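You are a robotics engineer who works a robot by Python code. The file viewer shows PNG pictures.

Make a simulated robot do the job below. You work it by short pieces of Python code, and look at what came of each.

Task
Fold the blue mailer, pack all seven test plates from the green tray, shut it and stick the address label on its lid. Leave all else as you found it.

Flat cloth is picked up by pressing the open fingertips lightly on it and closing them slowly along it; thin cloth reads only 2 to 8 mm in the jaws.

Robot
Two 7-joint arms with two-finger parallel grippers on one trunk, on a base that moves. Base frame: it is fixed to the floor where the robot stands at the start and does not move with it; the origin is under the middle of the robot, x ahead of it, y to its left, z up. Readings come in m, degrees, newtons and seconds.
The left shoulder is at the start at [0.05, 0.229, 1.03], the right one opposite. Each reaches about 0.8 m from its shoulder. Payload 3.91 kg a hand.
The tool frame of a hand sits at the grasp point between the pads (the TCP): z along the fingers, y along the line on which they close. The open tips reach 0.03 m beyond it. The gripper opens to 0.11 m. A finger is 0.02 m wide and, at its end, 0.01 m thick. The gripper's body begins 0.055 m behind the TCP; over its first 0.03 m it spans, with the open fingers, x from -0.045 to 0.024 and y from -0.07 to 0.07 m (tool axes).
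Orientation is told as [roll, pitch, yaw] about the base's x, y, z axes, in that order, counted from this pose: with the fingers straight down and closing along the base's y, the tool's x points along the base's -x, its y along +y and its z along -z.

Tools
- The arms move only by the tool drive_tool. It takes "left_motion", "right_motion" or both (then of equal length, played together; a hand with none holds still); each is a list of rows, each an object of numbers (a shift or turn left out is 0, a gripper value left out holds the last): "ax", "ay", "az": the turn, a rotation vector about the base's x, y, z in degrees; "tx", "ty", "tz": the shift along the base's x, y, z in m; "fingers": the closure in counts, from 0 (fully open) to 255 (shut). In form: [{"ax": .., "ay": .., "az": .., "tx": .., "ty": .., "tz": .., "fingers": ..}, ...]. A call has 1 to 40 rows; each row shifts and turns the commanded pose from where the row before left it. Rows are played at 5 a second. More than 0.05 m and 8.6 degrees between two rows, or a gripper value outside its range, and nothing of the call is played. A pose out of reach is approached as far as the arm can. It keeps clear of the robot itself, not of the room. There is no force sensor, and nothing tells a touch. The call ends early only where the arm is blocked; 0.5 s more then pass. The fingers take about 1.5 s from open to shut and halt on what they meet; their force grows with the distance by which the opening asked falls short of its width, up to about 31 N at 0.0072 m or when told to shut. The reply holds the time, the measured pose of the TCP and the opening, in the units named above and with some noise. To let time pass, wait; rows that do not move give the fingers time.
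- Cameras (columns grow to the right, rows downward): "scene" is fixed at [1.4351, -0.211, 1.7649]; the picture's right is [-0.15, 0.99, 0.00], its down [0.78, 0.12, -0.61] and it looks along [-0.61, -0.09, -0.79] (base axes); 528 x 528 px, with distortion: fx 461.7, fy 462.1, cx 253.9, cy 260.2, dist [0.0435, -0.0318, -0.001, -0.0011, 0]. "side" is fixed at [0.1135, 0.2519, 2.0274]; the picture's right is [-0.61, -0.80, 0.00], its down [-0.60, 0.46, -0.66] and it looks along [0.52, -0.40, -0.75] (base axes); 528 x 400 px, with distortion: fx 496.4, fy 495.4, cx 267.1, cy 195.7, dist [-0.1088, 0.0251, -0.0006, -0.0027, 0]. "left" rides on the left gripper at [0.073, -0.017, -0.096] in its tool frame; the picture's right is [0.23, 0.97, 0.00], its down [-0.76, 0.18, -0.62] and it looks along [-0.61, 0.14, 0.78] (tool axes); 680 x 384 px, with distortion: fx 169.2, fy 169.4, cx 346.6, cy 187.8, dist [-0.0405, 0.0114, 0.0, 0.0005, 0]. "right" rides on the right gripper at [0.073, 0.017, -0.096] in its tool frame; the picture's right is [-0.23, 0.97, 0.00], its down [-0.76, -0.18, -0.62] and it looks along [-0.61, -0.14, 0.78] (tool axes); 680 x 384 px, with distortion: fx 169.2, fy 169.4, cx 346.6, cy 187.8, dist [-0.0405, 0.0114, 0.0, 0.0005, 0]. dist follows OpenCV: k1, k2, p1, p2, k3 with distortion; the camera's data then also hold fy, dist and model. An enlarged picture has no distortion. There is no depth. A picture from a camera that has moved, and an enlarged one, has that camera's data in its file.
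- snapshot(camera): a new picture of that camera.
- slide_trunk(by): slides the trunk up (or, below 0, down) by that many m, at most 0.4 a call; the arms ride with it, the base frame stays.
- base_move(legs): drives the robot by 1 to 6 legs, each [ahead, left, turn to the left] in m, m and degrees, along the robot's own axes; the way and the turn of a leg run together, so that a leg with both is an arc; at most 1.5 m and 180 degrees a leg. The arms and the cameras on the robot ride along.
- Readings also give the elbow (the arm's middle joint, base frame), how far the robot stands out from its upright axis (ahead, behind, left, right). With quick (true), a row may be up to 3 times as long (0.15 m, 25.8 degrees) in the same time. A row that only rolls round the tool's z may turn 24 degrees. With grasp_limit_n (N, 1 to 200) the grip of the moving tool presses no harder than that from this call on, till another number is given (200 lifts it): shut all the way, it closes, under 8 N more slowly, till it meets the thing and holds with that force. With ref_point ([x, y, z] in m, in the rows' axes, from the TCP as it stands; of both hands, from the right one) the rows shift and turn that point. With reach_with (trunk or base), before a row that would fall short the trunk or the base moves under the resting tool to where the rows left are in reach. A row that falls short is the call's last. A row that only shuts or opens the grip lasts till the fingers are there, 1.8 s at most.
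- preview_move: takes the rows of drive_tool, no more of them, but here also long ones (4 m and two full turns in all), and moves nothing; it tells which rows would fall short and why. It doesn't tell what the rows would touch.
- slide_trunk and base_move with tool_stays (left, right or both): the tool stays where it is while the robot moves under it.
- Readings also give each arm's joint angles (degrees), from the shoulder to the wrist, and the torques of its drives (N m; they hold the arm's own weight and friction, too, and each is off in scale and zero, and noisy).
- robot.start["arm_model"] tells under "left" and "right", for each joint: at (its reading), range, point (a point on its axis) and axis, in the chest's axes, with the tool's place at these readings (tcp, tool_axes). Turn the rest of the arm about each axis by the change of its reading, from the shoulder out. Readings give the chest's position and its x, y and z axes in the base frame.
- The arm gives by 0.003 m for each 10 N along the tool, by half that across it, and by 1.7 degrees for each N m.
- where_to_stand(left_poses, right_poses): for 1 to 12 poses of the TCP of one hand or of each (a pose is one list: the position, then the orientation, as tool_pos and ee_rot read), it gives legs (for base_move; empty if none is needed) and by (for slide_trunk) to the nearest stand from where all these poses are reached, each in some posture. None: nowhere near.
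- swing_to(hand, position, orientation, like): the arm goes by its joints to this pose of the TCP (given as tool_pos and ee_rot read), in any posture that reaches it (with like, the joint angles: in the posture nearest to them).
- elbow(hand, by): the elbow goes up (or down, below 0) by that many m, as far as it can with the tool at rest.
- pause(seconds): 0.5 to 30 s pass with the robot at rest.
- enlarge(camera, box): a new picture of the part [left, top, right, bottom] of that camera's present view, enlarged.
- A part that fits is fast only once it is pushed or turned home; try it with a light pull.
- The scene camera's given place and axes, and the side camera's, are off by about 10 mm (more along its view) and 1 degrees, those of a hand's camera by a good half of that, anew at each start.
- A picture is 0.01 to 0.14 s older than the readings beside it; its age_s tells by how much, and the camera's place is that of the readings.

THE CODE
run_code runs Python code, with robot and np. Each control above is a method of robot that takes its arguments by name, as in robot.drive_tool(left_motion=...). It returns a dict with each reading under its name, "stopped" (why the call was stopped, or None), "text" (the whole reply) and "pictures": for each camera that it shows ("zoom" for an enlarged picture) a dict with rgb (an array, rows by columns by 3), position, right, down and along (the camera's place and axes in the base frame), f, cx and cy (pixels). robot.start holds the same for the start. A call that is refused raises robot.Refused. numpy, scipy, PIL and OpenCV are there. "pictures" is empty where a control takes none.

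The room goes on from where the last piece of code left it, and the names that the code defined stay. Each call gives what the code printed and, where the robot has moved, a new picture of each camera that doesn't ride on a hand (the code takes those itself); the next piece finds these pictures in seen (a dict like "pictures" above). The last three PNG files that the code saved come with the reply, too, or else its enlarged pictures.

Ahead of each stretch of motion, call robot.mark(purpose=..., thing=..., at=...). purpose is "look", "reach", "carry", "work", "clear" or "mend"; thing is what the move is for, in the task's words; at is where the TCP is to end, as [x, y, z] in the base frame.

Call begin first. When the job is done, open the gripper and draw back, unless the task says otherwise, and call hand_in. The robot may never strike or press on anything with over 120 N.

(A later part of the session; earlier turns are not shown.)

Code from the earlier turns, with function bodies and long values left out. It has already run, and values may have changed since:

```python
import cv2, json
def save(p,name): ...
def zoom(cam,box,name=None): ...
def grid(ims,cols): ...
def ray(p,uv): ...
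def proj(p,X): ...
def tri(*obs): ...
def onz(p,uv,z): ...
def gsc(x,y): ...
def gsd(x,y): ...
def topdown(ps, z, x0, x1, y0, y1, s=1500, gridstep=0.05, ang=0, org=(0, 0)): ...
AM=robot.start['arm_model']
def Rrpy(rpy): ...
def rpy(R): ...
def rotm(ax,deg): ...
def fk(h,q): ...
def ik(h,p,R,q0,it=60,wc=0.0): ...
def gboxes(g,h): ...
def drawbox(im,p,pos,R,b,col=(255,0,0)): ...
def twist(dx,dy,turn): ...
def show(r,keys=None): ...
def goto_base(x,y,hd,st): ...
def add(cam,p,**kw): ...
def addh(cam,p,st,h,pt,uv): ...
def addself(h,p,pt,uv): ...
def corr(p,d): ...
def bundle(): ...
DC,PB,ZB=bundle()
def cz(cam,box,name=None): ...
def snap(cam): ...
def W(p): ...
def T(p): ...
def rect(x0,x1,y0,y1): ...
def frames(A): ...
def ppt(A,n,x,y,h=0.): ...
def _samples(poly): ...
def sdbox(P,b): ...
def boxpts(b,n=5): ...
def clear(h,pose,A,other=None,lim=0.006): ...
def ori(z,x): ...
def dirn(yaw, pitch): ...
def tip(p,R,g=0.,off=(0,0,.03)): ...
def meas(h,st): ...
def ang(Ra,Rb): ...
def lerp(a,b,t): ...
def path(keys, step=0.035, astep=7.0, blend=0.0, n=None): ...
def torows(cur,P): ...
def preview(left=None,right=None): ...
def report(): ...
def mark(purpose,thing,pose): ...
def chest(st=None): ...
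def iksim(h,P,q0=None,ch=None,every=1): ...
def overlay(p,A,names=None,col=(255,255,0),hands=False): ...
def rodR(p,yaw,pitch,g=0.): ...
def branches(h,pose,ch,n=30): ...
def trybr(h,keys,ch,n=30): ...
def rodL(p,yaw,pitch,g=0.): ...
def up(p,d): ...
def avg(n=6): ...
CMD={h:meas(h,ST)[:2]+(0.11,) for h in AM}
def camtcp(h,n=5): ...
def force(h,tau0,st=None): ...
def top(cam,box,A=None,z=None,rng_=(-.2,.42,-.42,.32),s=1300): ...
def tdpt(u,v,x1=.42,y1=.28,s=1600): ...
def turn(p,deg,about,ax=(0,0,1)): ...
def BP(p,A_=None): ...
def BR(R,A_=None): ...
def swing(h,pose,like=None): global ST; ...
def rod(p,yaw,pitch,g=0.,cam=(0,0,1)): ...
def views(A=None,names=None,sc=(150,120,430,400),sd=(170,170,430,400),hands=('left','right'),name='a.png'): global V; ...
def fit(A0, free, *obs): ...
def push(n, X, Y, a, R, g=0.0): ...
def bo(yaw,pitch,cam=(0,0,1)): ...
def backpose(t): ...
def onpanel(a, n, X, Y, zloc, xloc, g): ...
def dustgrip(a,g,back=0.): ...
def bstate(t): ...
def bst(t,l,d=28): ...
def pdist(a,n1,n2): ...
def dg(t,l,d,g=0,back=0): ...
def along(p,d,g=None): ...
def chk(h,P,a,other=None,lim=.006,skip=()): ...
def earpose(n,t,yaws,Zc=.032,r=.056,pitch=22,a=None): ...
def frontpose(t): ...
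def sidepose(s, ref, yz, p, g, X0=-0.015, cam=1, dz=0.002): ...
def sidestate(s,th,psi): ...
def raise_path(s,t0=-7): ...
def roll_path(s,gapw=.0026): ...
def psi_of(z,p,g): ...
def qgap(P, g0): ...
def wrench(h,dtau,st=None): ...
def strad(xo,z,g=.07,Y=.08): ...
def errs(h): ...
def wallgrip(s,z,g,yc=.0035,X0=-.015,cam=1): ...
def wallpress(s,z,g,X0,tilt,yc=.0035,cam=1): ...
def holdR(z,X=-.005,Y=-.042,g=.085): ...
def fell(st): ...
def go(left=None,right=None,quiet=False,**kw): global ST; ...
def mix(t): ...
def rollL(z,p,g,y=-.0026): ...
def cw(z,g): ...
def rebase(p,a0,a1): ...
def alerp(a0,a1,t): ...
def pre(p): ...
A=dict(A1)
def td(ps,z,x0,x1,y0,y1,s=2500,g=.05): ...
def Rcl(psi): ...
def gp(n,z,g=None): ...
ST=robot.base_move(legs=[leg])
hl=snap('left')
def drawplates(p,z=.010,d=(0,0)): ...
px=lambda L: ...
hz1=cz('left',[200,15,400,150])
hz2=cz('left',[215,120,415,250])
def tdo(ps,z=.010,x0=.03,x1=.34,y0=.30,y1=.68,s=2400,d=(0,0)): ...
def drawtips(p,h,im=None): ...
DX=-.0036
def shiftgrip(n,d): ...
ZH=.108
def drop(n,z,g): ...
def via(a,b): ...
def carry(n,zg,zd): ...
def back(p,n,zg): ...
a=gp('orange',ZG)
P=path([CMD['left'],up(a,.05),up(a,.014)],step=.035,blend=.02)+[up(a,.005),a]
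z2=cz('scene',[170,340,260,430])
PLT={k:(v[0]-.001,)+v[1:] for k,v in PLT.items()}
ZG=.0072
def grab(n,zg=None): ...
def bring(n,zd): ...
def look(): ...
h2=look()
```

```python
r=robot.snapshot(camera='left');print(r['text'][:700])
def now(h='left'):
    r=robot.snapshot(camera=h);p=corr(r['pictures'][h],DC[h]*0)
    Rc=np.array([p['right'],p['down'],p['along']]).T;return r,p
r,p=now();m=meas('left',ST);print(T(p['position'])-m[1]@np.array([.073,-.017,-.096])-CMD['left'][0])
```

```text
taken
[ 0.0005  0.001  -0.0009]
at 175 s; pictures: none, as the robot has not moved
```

```python
ZG=.006
def letgo(n,nxt,stop=None):
    p=CMD['left'];o=(p[0],p[1],PLT[n][3]+.013);mark('clear',n+' test plate',up(o,.1))
    go(left=[o],quiet=True);pic=cz('left',[250,90,470,215])
    if nxt:
        P=back(o,nxt,ZG);mark('reach',nxt+' test plate',P[-1])
        if stop: P=P[:-2]
        go(left=P,quiet=True);print(nxt,'err',np.round(errs('left')[0],1),'t',ST['time_s'])
    return pic
hb=h2;ha=letgo('orange','white',stop=True)
h3=cz('left',[240,70,480,230])
save(grid([hb['rgb'],ha['rgb'],drawtips(h3,'left',drawplates(h3,d=(DX-.001,-.0004)))],2),'a.png')
```

```text
white err [ 0.4  1.2 -0.6] t 178.6
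at 179 s; pictures: scene, side, a.png
```

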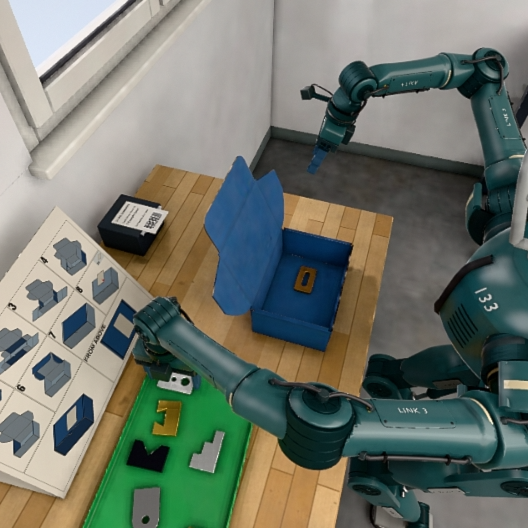

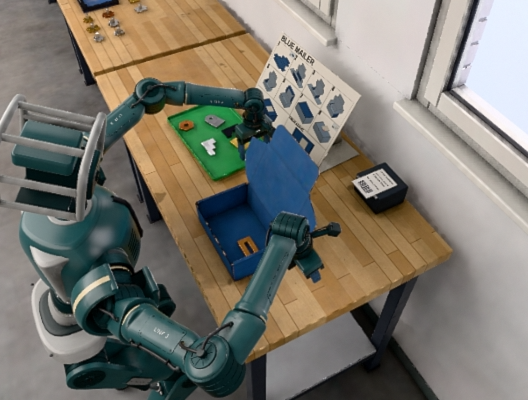

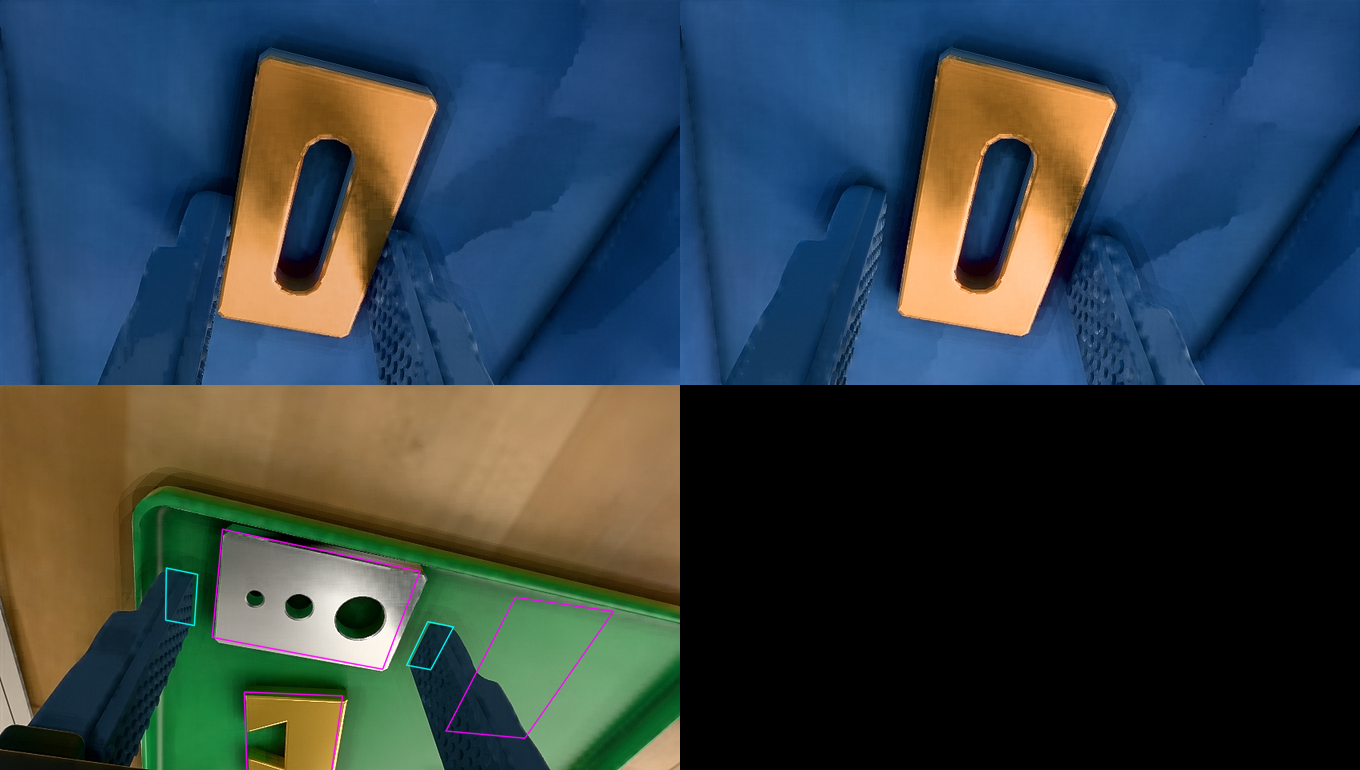

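```python
a=gp('white',ZG);go(left=[up(a,.005),a],quiet=True)
grab('white');bring('white',.0054);hb=cz('left',[250,90,470,215])
ha=letgo('white','grey',stop=True)
h3=cz('left',[240,70,480,230])
save(grid([hb['rgb'],ha['rgb'],drawtips(h3,'left',drawplates(h3,d=(DX-.001,-.0004))),cz('side',[190,185,300,280])['rgb']],2),'a.png')
```

```text
white gap 0.0694 err [0.1 1.2 0.6]
white set, gap 0.0694 err [ 1.7 -0.3  1.7] t 183.7
grey err [-0.  -2.  -0.6] t 187.6
at 188 s; pictures: scene, side, a.png
```

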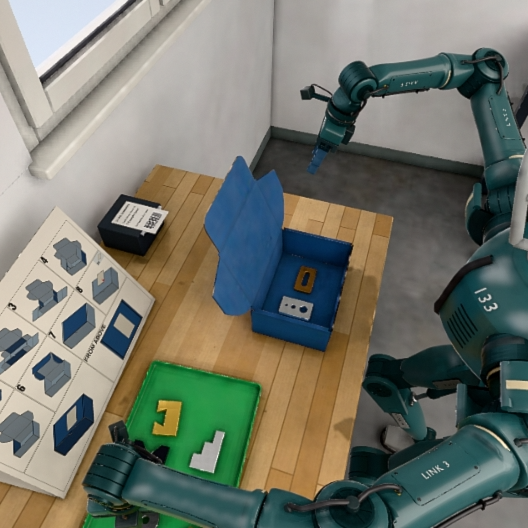

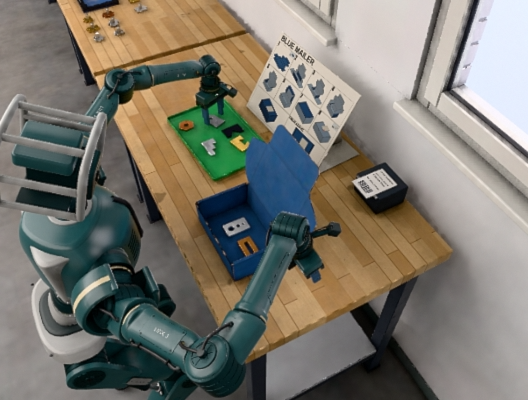

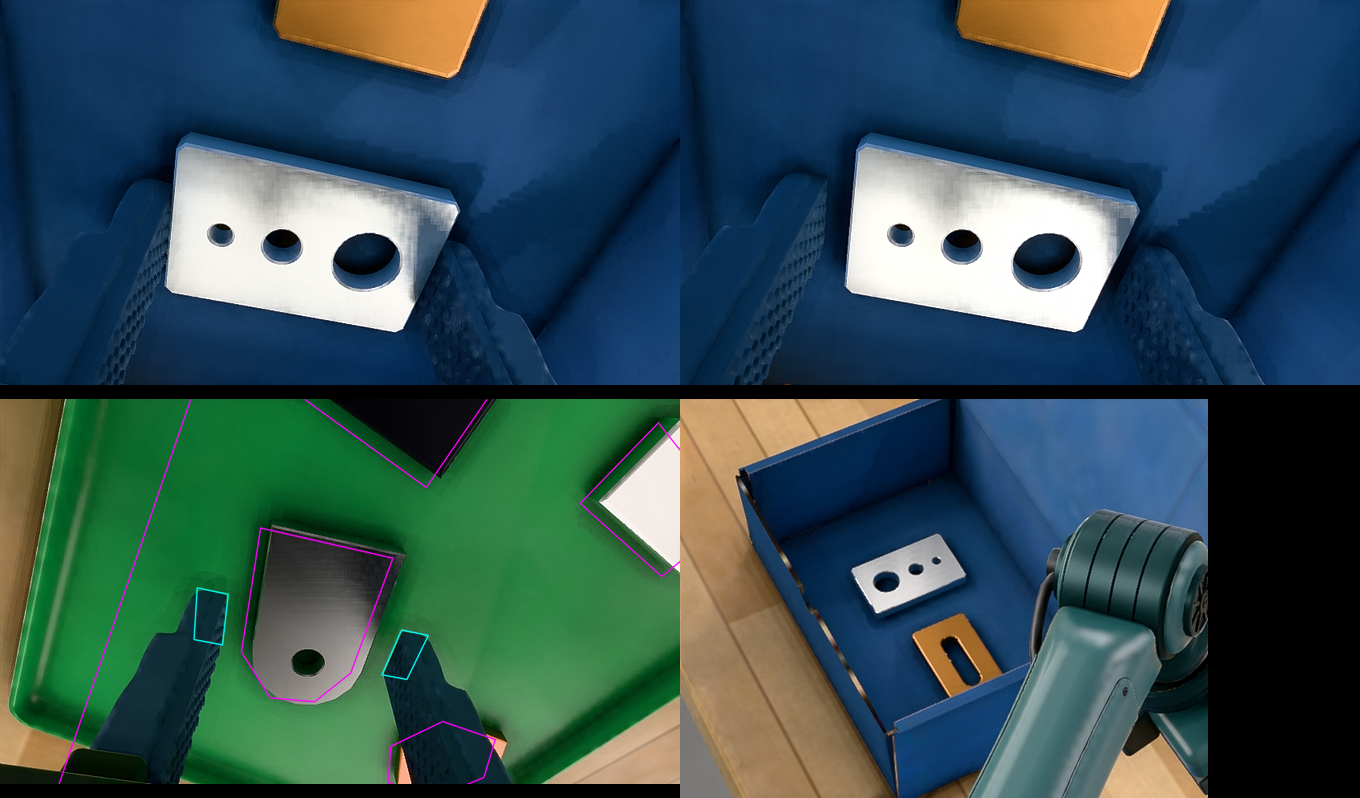

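```python
h3=cz('left',[240,70,480,230]);h4=cz('left',[200,0,600,226])
r,p=now();m=meas('left',ST);print(T(p['position'])-m[1]@np.array([.073,-.017,-.096])-CMD['left'][0]);report()
save(grid([drawtips(h3,'left',drawplates(h3,d=(DX-.001,-.0004))),tdo([h4,h3],d=(DX-.001,-.0004))],2),'a.png')
```

```text
[-0.0001 -0.0022 -0.0014]
left tcp [0.1944 0.5874 0.0494] err mm [-0.  -2.  -0.6] rot [-0.1 -0.  -0.1] gap 0.06 q [106.2, 46.8, -122.8, 51.6, -68.2, 80.9, -67.7]
right tcp [ 0.0971 -0.1848  0.199 ] err mm [ 0.  -0.1  0.1] rot [0.1 0.  0. ] gap 0.0599 q [139.7, 61.0, -123.8, 105.4, -74.1, 79.4, 37.0]
at 188 s; pictures: a.png
```

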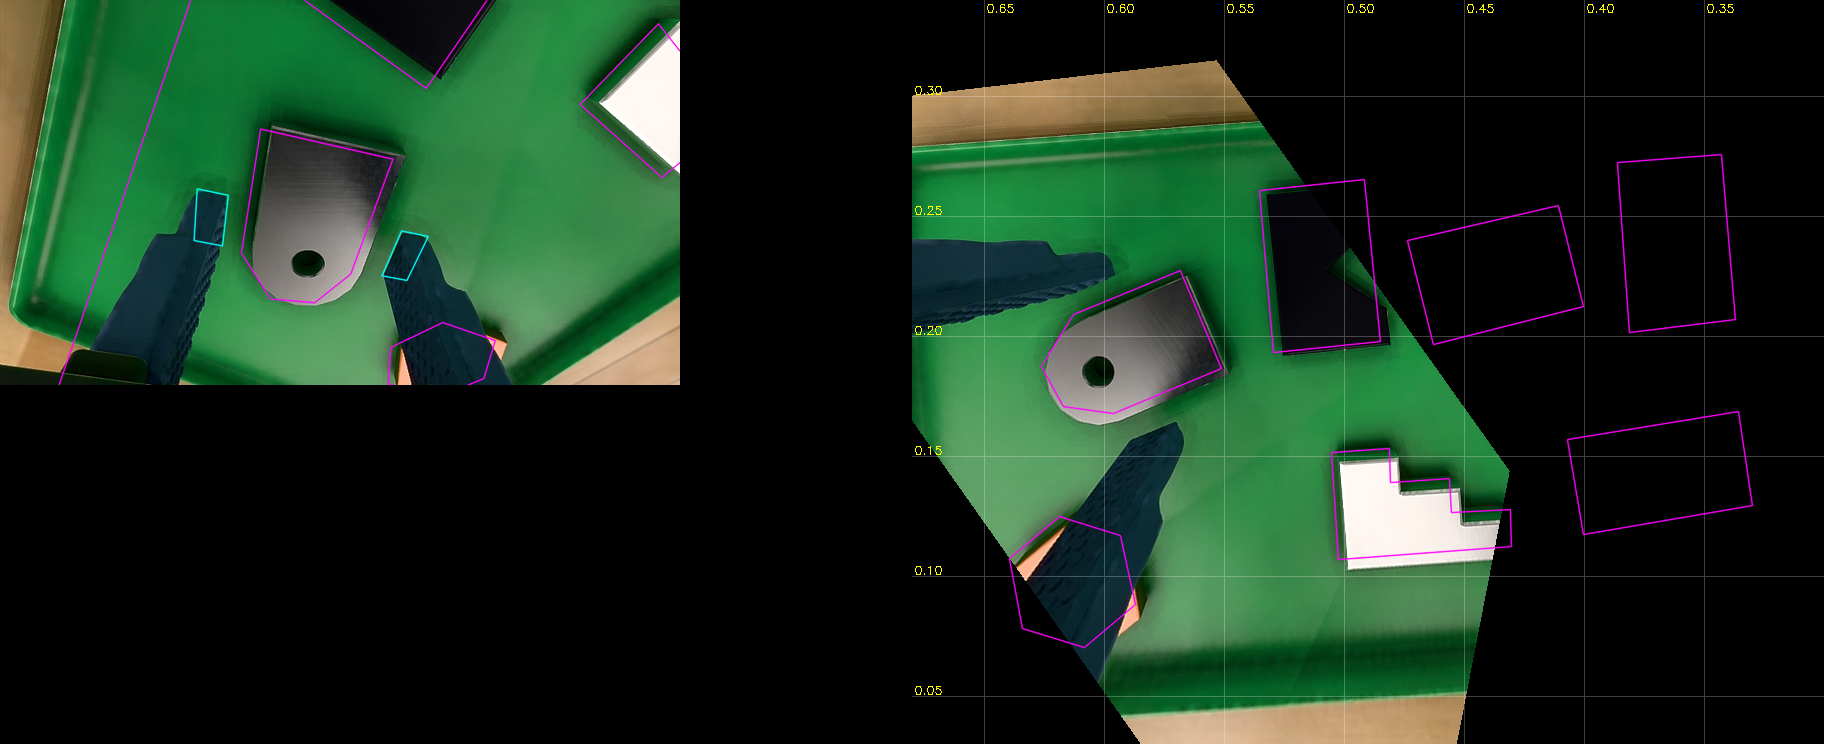

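```python
for n,d in {'grey':(-.002,-.002),'black':(-.001,-.002),'silver':(-.0015,-.002),'hex':(-.001,-.002),'brass':(-.001,-.001)}.items():
    v=PLT[n];PLT[n]=(v[0]+d[0],v[1]+d[1])+v[2:]
a=gp('grey',ZG);go(left=[up(a,.006),a],quiet=True)
grab('grey');bring('grey',.0138);hb=cz('left',[250,90,470,215])
ha=letgo('grey','black',stop=True)
h3=cz('left',[240,70,480,230])
save(grid([hb['rgb'],ha['rgb'],drawtips(h3,'left',drawplates(h3,z=.012,d=(DX-.002,-.0024))),cz('side',[190,185,300,280])['rgb']],2),'a.png')
```

```text
grey gap 0.0434 err [-0.8 -0.1  0.3]
grey set, gap 0.0434 err [ 0.1 -1.4  0.2] t 193.7
black err [-1.6 -2.4 -1.7] t 197.7
at 198 s; pictures: scene, side, a.png
```

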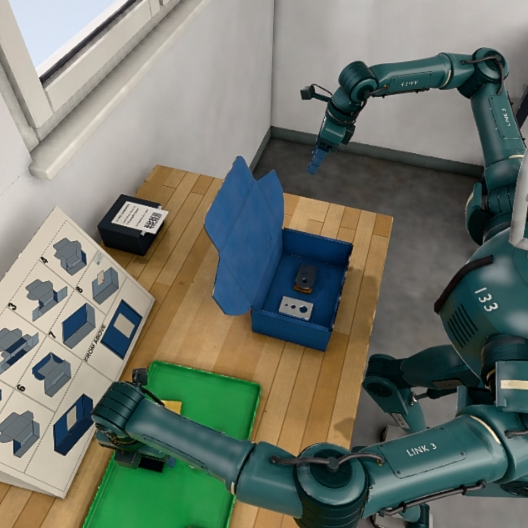

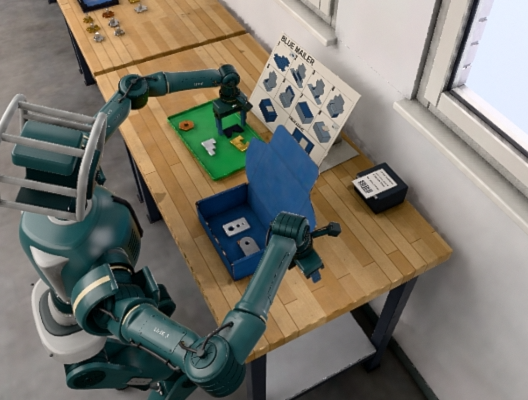

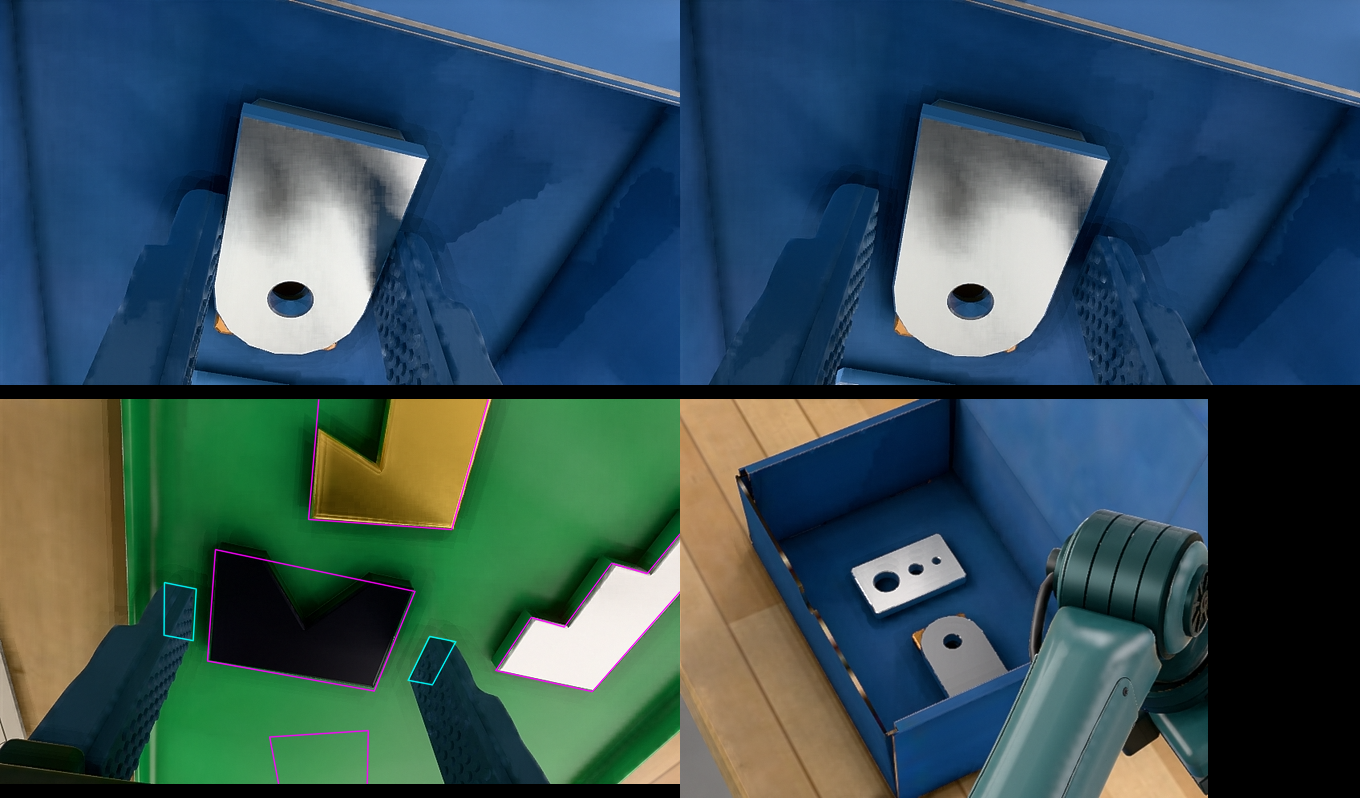

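```python
for n,s in (('brass',-1),('silver',-1)): PLT[n]=PLT[n][:6]+(s,)
a=gp('black',ZG);go(left=[up(a,.006),a],quiet=True)
grab('black');bring('black',.0138);hb=cz('left',[250,90,470,215])
ha=letgo('black','brass')
h3=cz('left',[240,70,480,230])
save(grid([hb['rgb'],ha['rgb'],drawtips(h3,'left',drawplates(h3,z=.012,d=(DX-.002,-.0014))),cz('side',[190,185,300,280])['rgb']],2),'a.png')
```

```text
black gap 0.0652 err [-0.3 -1.5  0.2]
black set, gap 0.0652 err [ 0.  -2.2  1.1] t 203.5
brass err [-0.2  0.6  1.2] t 207.2
at 207 s; pictures: scene, side, a.png
```

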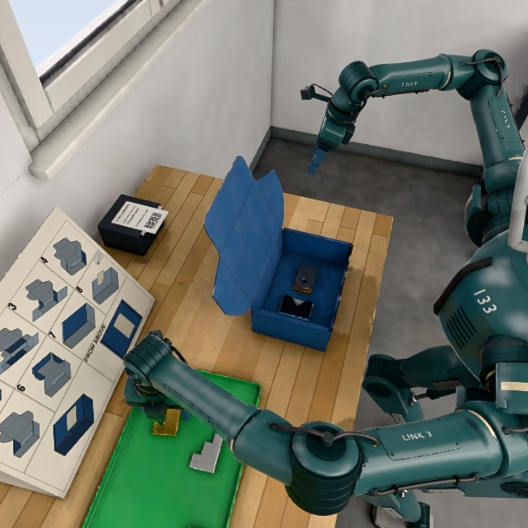

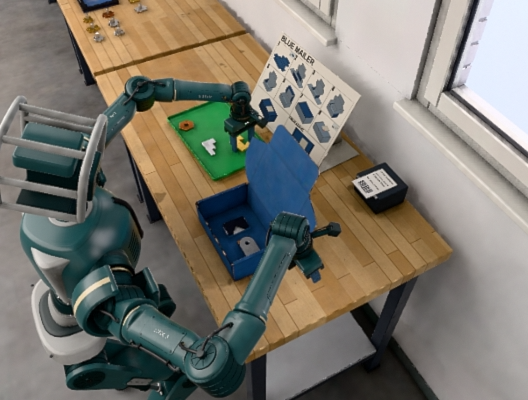

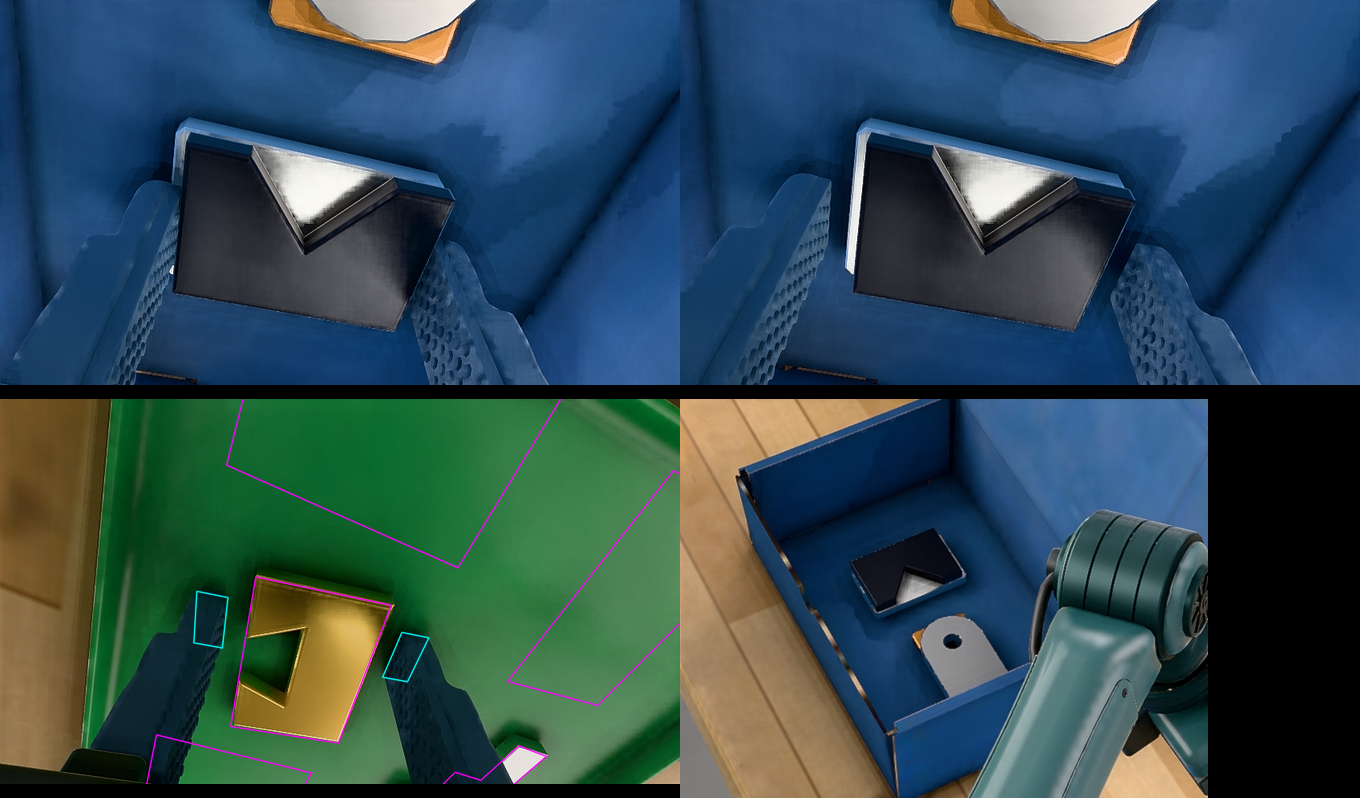

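```python
grab('brass');bring('brass',.0218);hb=cz('left',[250,90,470,215])
ha=letgo('brass','silver')
h3=cz('left',[240,70,480,230])
save(grid([hb['rgb'],ha['rgb'],drawtips(h3,'left',drawplates(h3,z=.012,d=(DX-.002,-.0024))),cz('side',[190,185,300,280])['rgb']],2),'a.png')
```

```text
brass gap 0.0433 err [-0.2  0.6  1.2]
brass set, gap 0.0433 err [ 2.9  0.8 -0.2] t 211.9
silver err [-0.5 -0.1  1. ] t 216.1
at 216 s; pictures: scene, side, a.png
```

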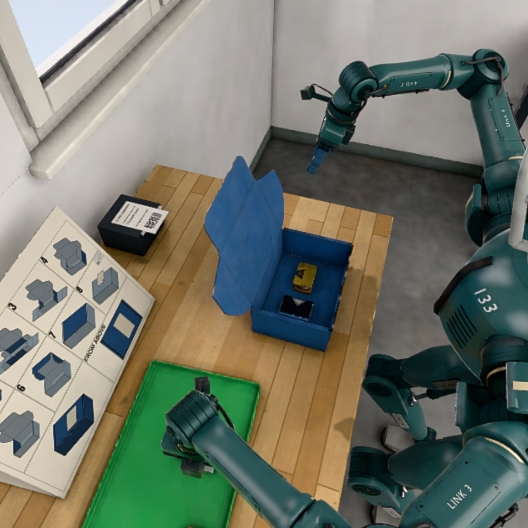

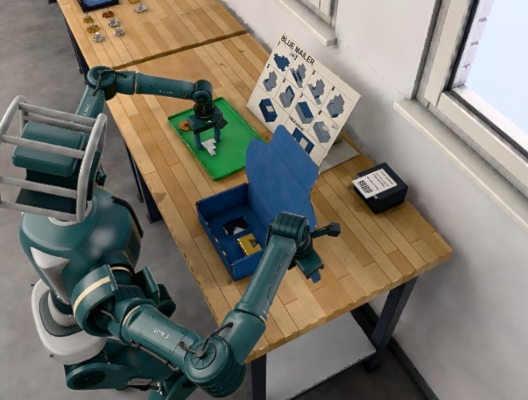

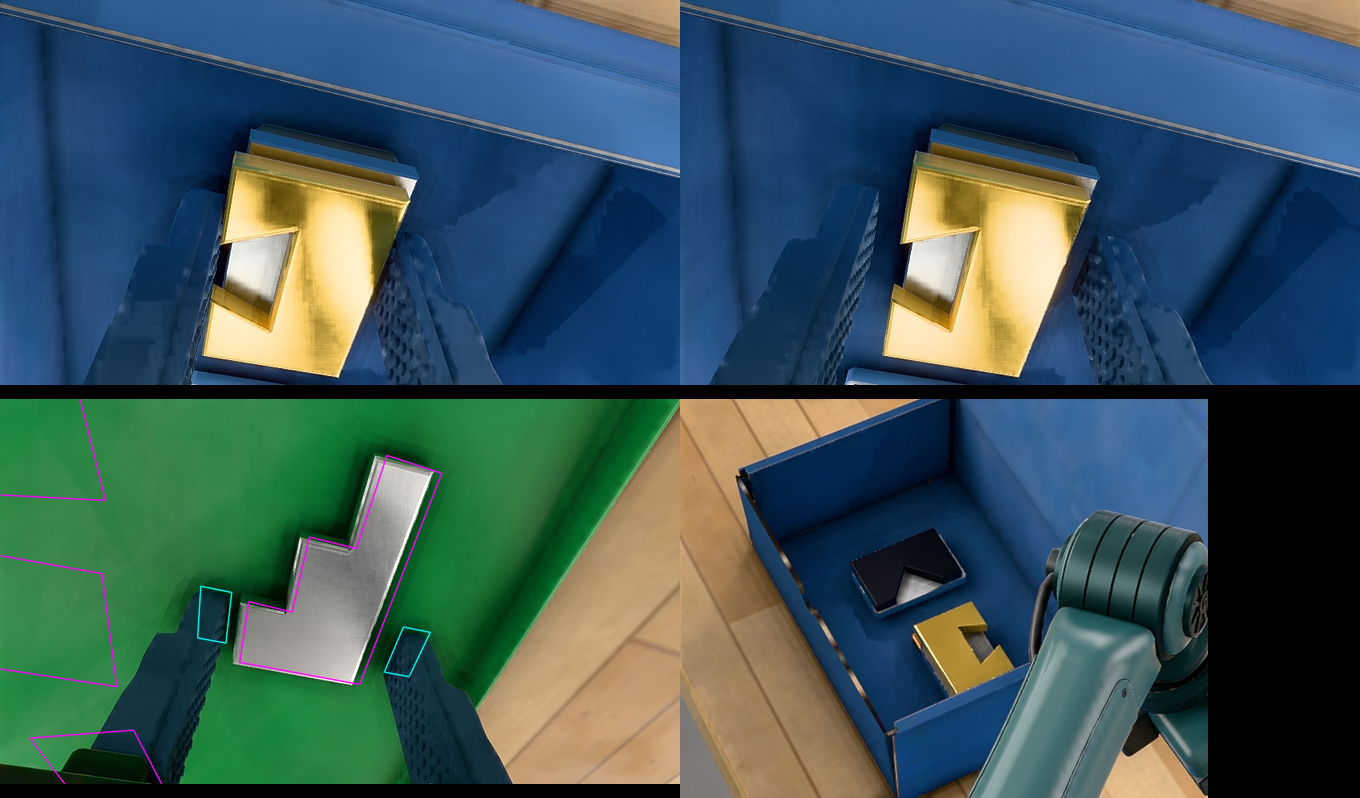

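```python
v=PLT['silver'];PLT['silver']=(v[0]+.002,)+v[1:]
v=PLT['hex'];PLT['hex']=(v[0]+.0005,v[1])+v[2:5]+(-.006,1)
grab('silver');bring('silver',.0298);hb=cz('left',[250,60,470,215])
ha=letgo('silver','hex',stop=True)
h3=cz('left',[240,70,480,230])
save(grid([hb['rgb'],ha['rgb'],drawtips(h3,'left',drawplates(h3,z=.012,d=(DX-.0015,-.0024))),cz('side',[190,185,300,280])['rgb']],2),'a.png')
```

```text
silver gap 0.0426 err [ 0.2 -0.4  0.9]
silver set, gap 0.0426 err [ 1.3 -0.1 -0.3] t 220.5
hex err [ 0.6 -1.9  1.2] t 224.9
at 225 s; pictures: scene, side, a.png
```

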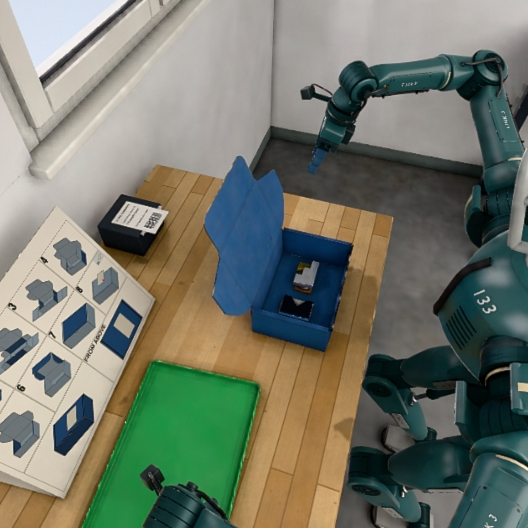

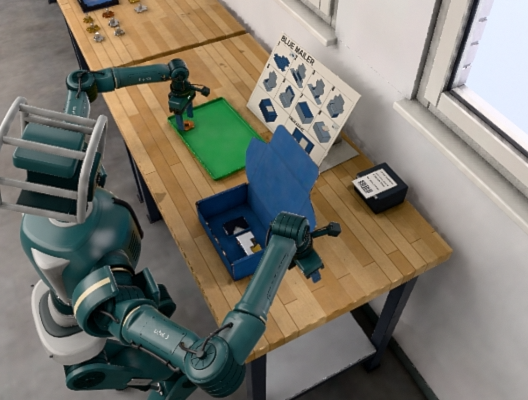

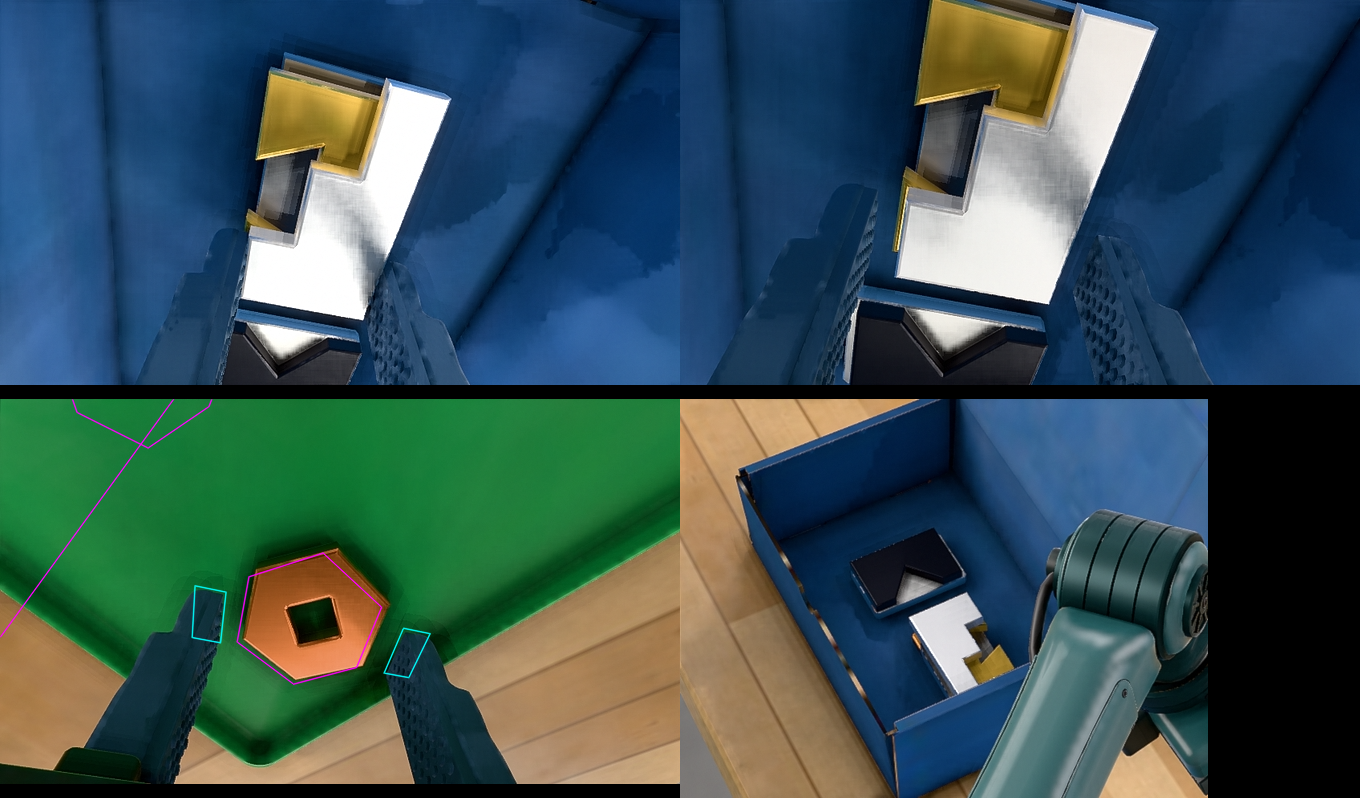

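```python
h4=cz('left',[290,130,470,232]);m=meas('left',ST)
ims=[]
for z in (.005,.013,.02):
    im=td([h3,h4],z,.03,.14,.56,.68,s=4500,g=.02)
    for k in (1,-1):
        Q=np.array([m[0]+m[1]@np.array([x,k*(m[2]/2+y),.03]) for x,y in ((-.01,0),(.01,0),(.01,.01),(-.01,.01))])
        cv2.polylines(im,[np.round(np.c_[(.68-Q[:,1]),(.14-Q[:,0])]*4500*16).astype(np.int32)],True,(0,255,255),1,cv2.LINE_AA,4)
    ims.append(im)
save(grid(ims,3),'a.png');save(grid([h4['rgb'],cz('side',[165,105,215,143])['rgb']],2),'b.png');print(m[0])
```

```text
[0.0975 0.6097 0.0512]
at 225 s; pictures: a.png, b.png
```

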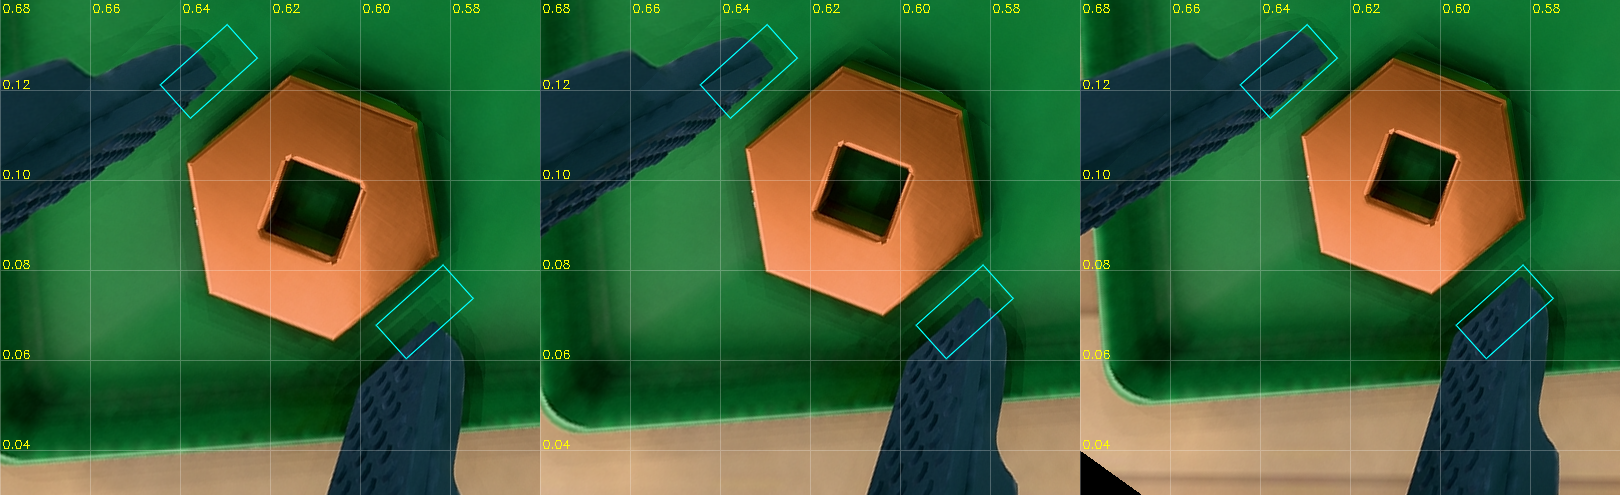

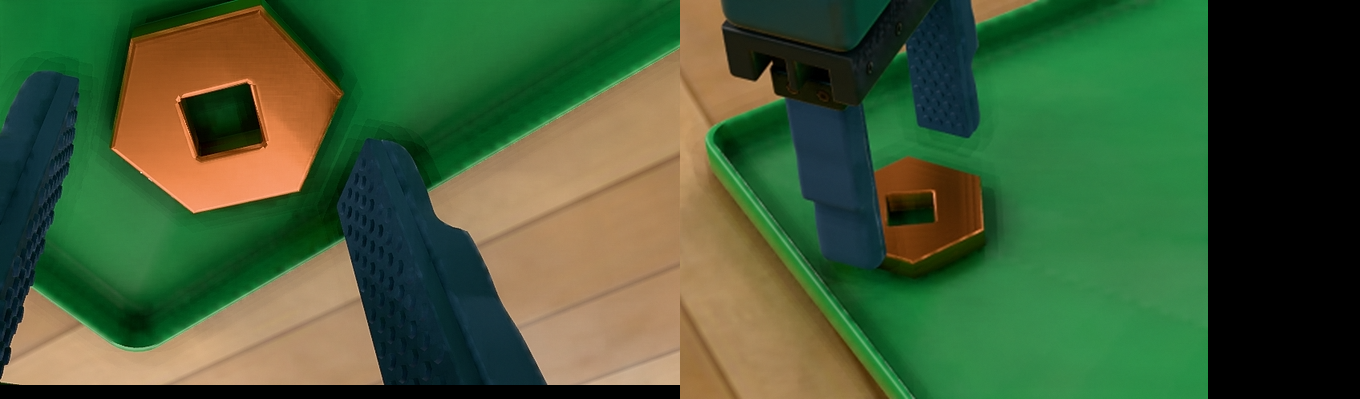

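```python
PLT['hex']=(.0998,.6072,41.,.048,.058,-.003,1)
a=gp('hex',ZG);mark('reach','copper test plate',a);go(left=[up(a,.013),up(a,.005),a],quiet=True);print(errs('left'))
grab('hex');bring('hex',.0214);hb=cz('left',[250,90,470,215])
ha=letgo('hex',None)
save(grid([hb['rgb'],ha['rgb'],cz('scene',[240,220,370,360])['rgb'],cz('side',[190,185,300,280])['rgb']],2),'a.png');report()
```

```text
(array([ 1.2359, -2.2767,  0.1029]), -0.10000000000000286)
hex gap 0.0481 err [ 1.3 -2.4  0.1]
hex set, gap 0.0481 err [ 0.1 -1.1  0.3] t 230.3
left tcp [0.0556 0.1248 0.0516] err mm [ 0.6 -1.2  0.2] rot [-0.1  0.1 -0.1] gap 0.061 q [109.3, 12.9, -109.2, 95.6, -72.0, 74.2, -13.2]
right tcp [ 0.0971 -0.1847  0.1989] err mm [0. 0. 0.] rot [0.1 0.  0. ] gap 0.0599 q [140.0, 60.7, -123.5, 105.0, -73.6, 80.0, 36.8]
at 231 s; pictures: scene, side, a.png
```

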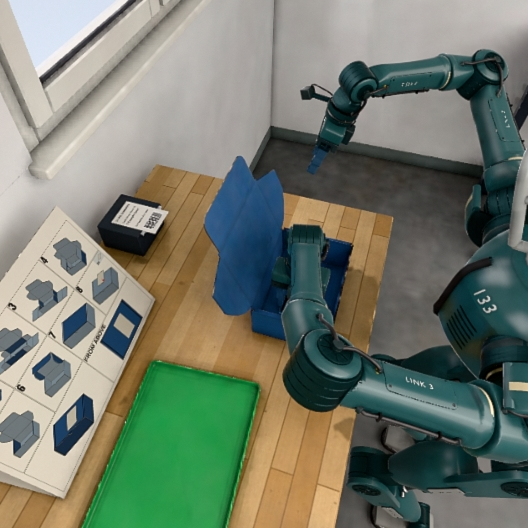

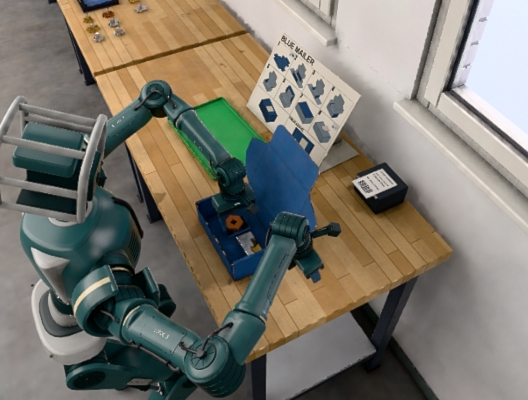

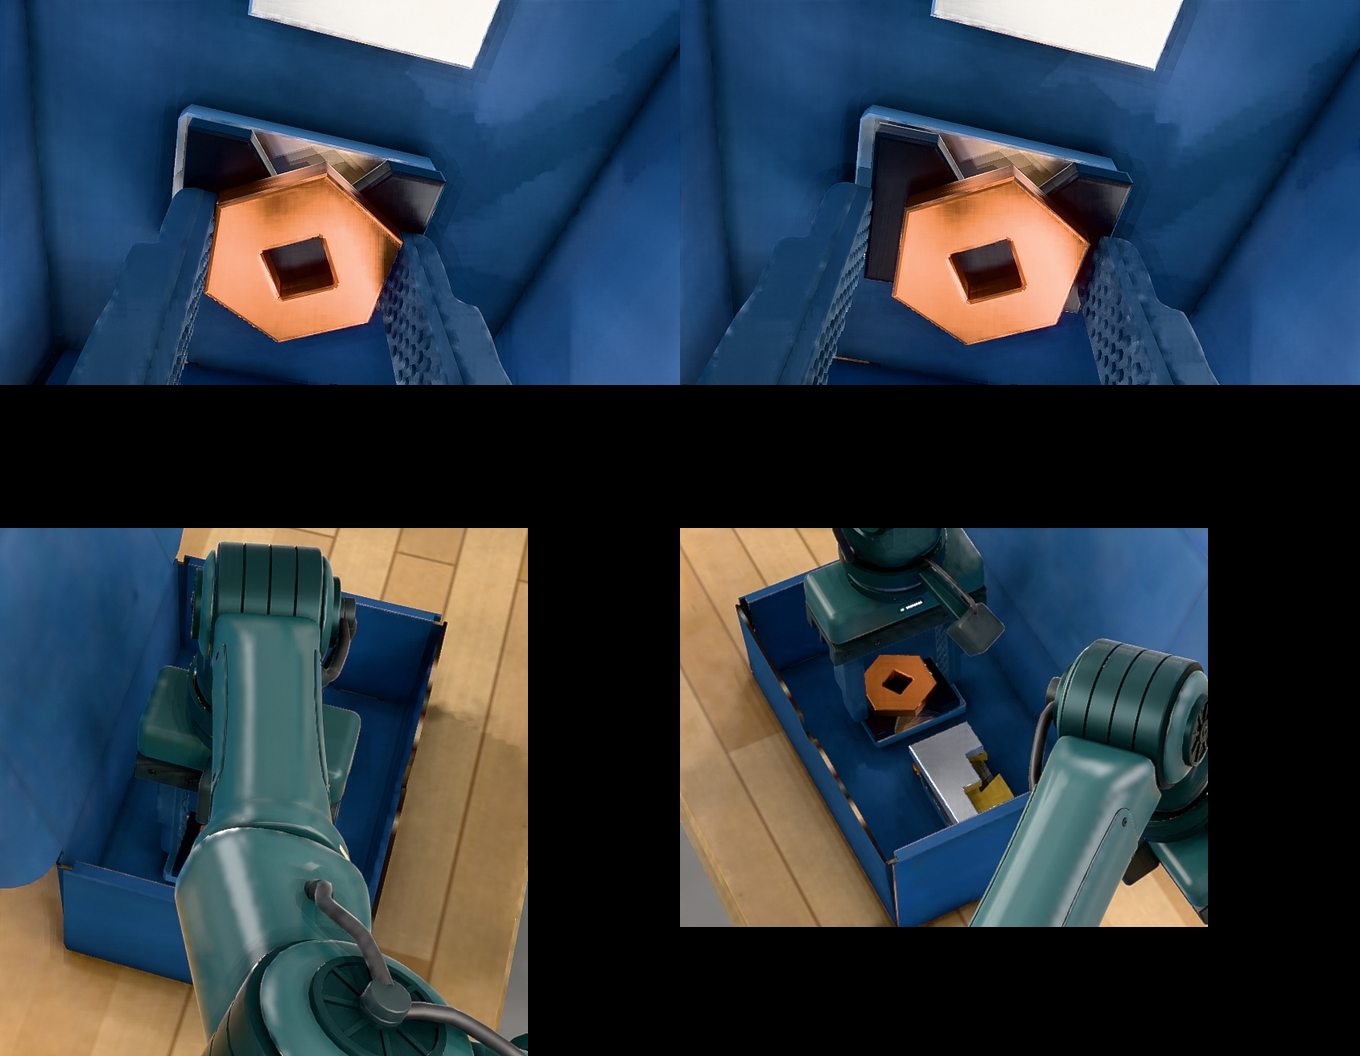

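```python
mark('clear','test plates',up(CMD['left'],.14))
ST=robot.slide_trunk(by=.14);print(ST['stopped'])
for h in AM: CMD[h]=meas(h,ST)[:2]+(CMD[h][2],)
report();print(chest()[0])
views(A,names=['lid','tuck','dustL','dustR','front','stripL','stripR'],sc=(180,145,380,360),sd=(180,115,350,290))
Vs=V['scene'];Vd=V['side']
save(grid([cv2.resize(overlay(p,A,['lid','tuck','dustL','dustR','front','stripL','stripR']),None,fx=1.6,fy=1.6,interpolation=cv2.INTER_CUBIC) for p in (Vs,Vd)],2),'b.png')
```

```text
None
left tcp [0.0538 0.125  0.1909] err mm [0. 0. 0.] rot [0. 0. 0.] gap 0.061 q [109.0, 12.9, -109.2, 95.6, -72.3, 74.1, -13.1]
right tcp [ 0.096  -0.1845  0.3395] err mm [0. 0. 0.] rot [0. 0. 0.] gap 0.0599 q [139.9, 60.8, -123.5, 105.1, -73.8, 79.8, 36.9]
[-0.37    0.1226  0.3624]
at 233 s; pictures: scene, side, a.png, b.png
```

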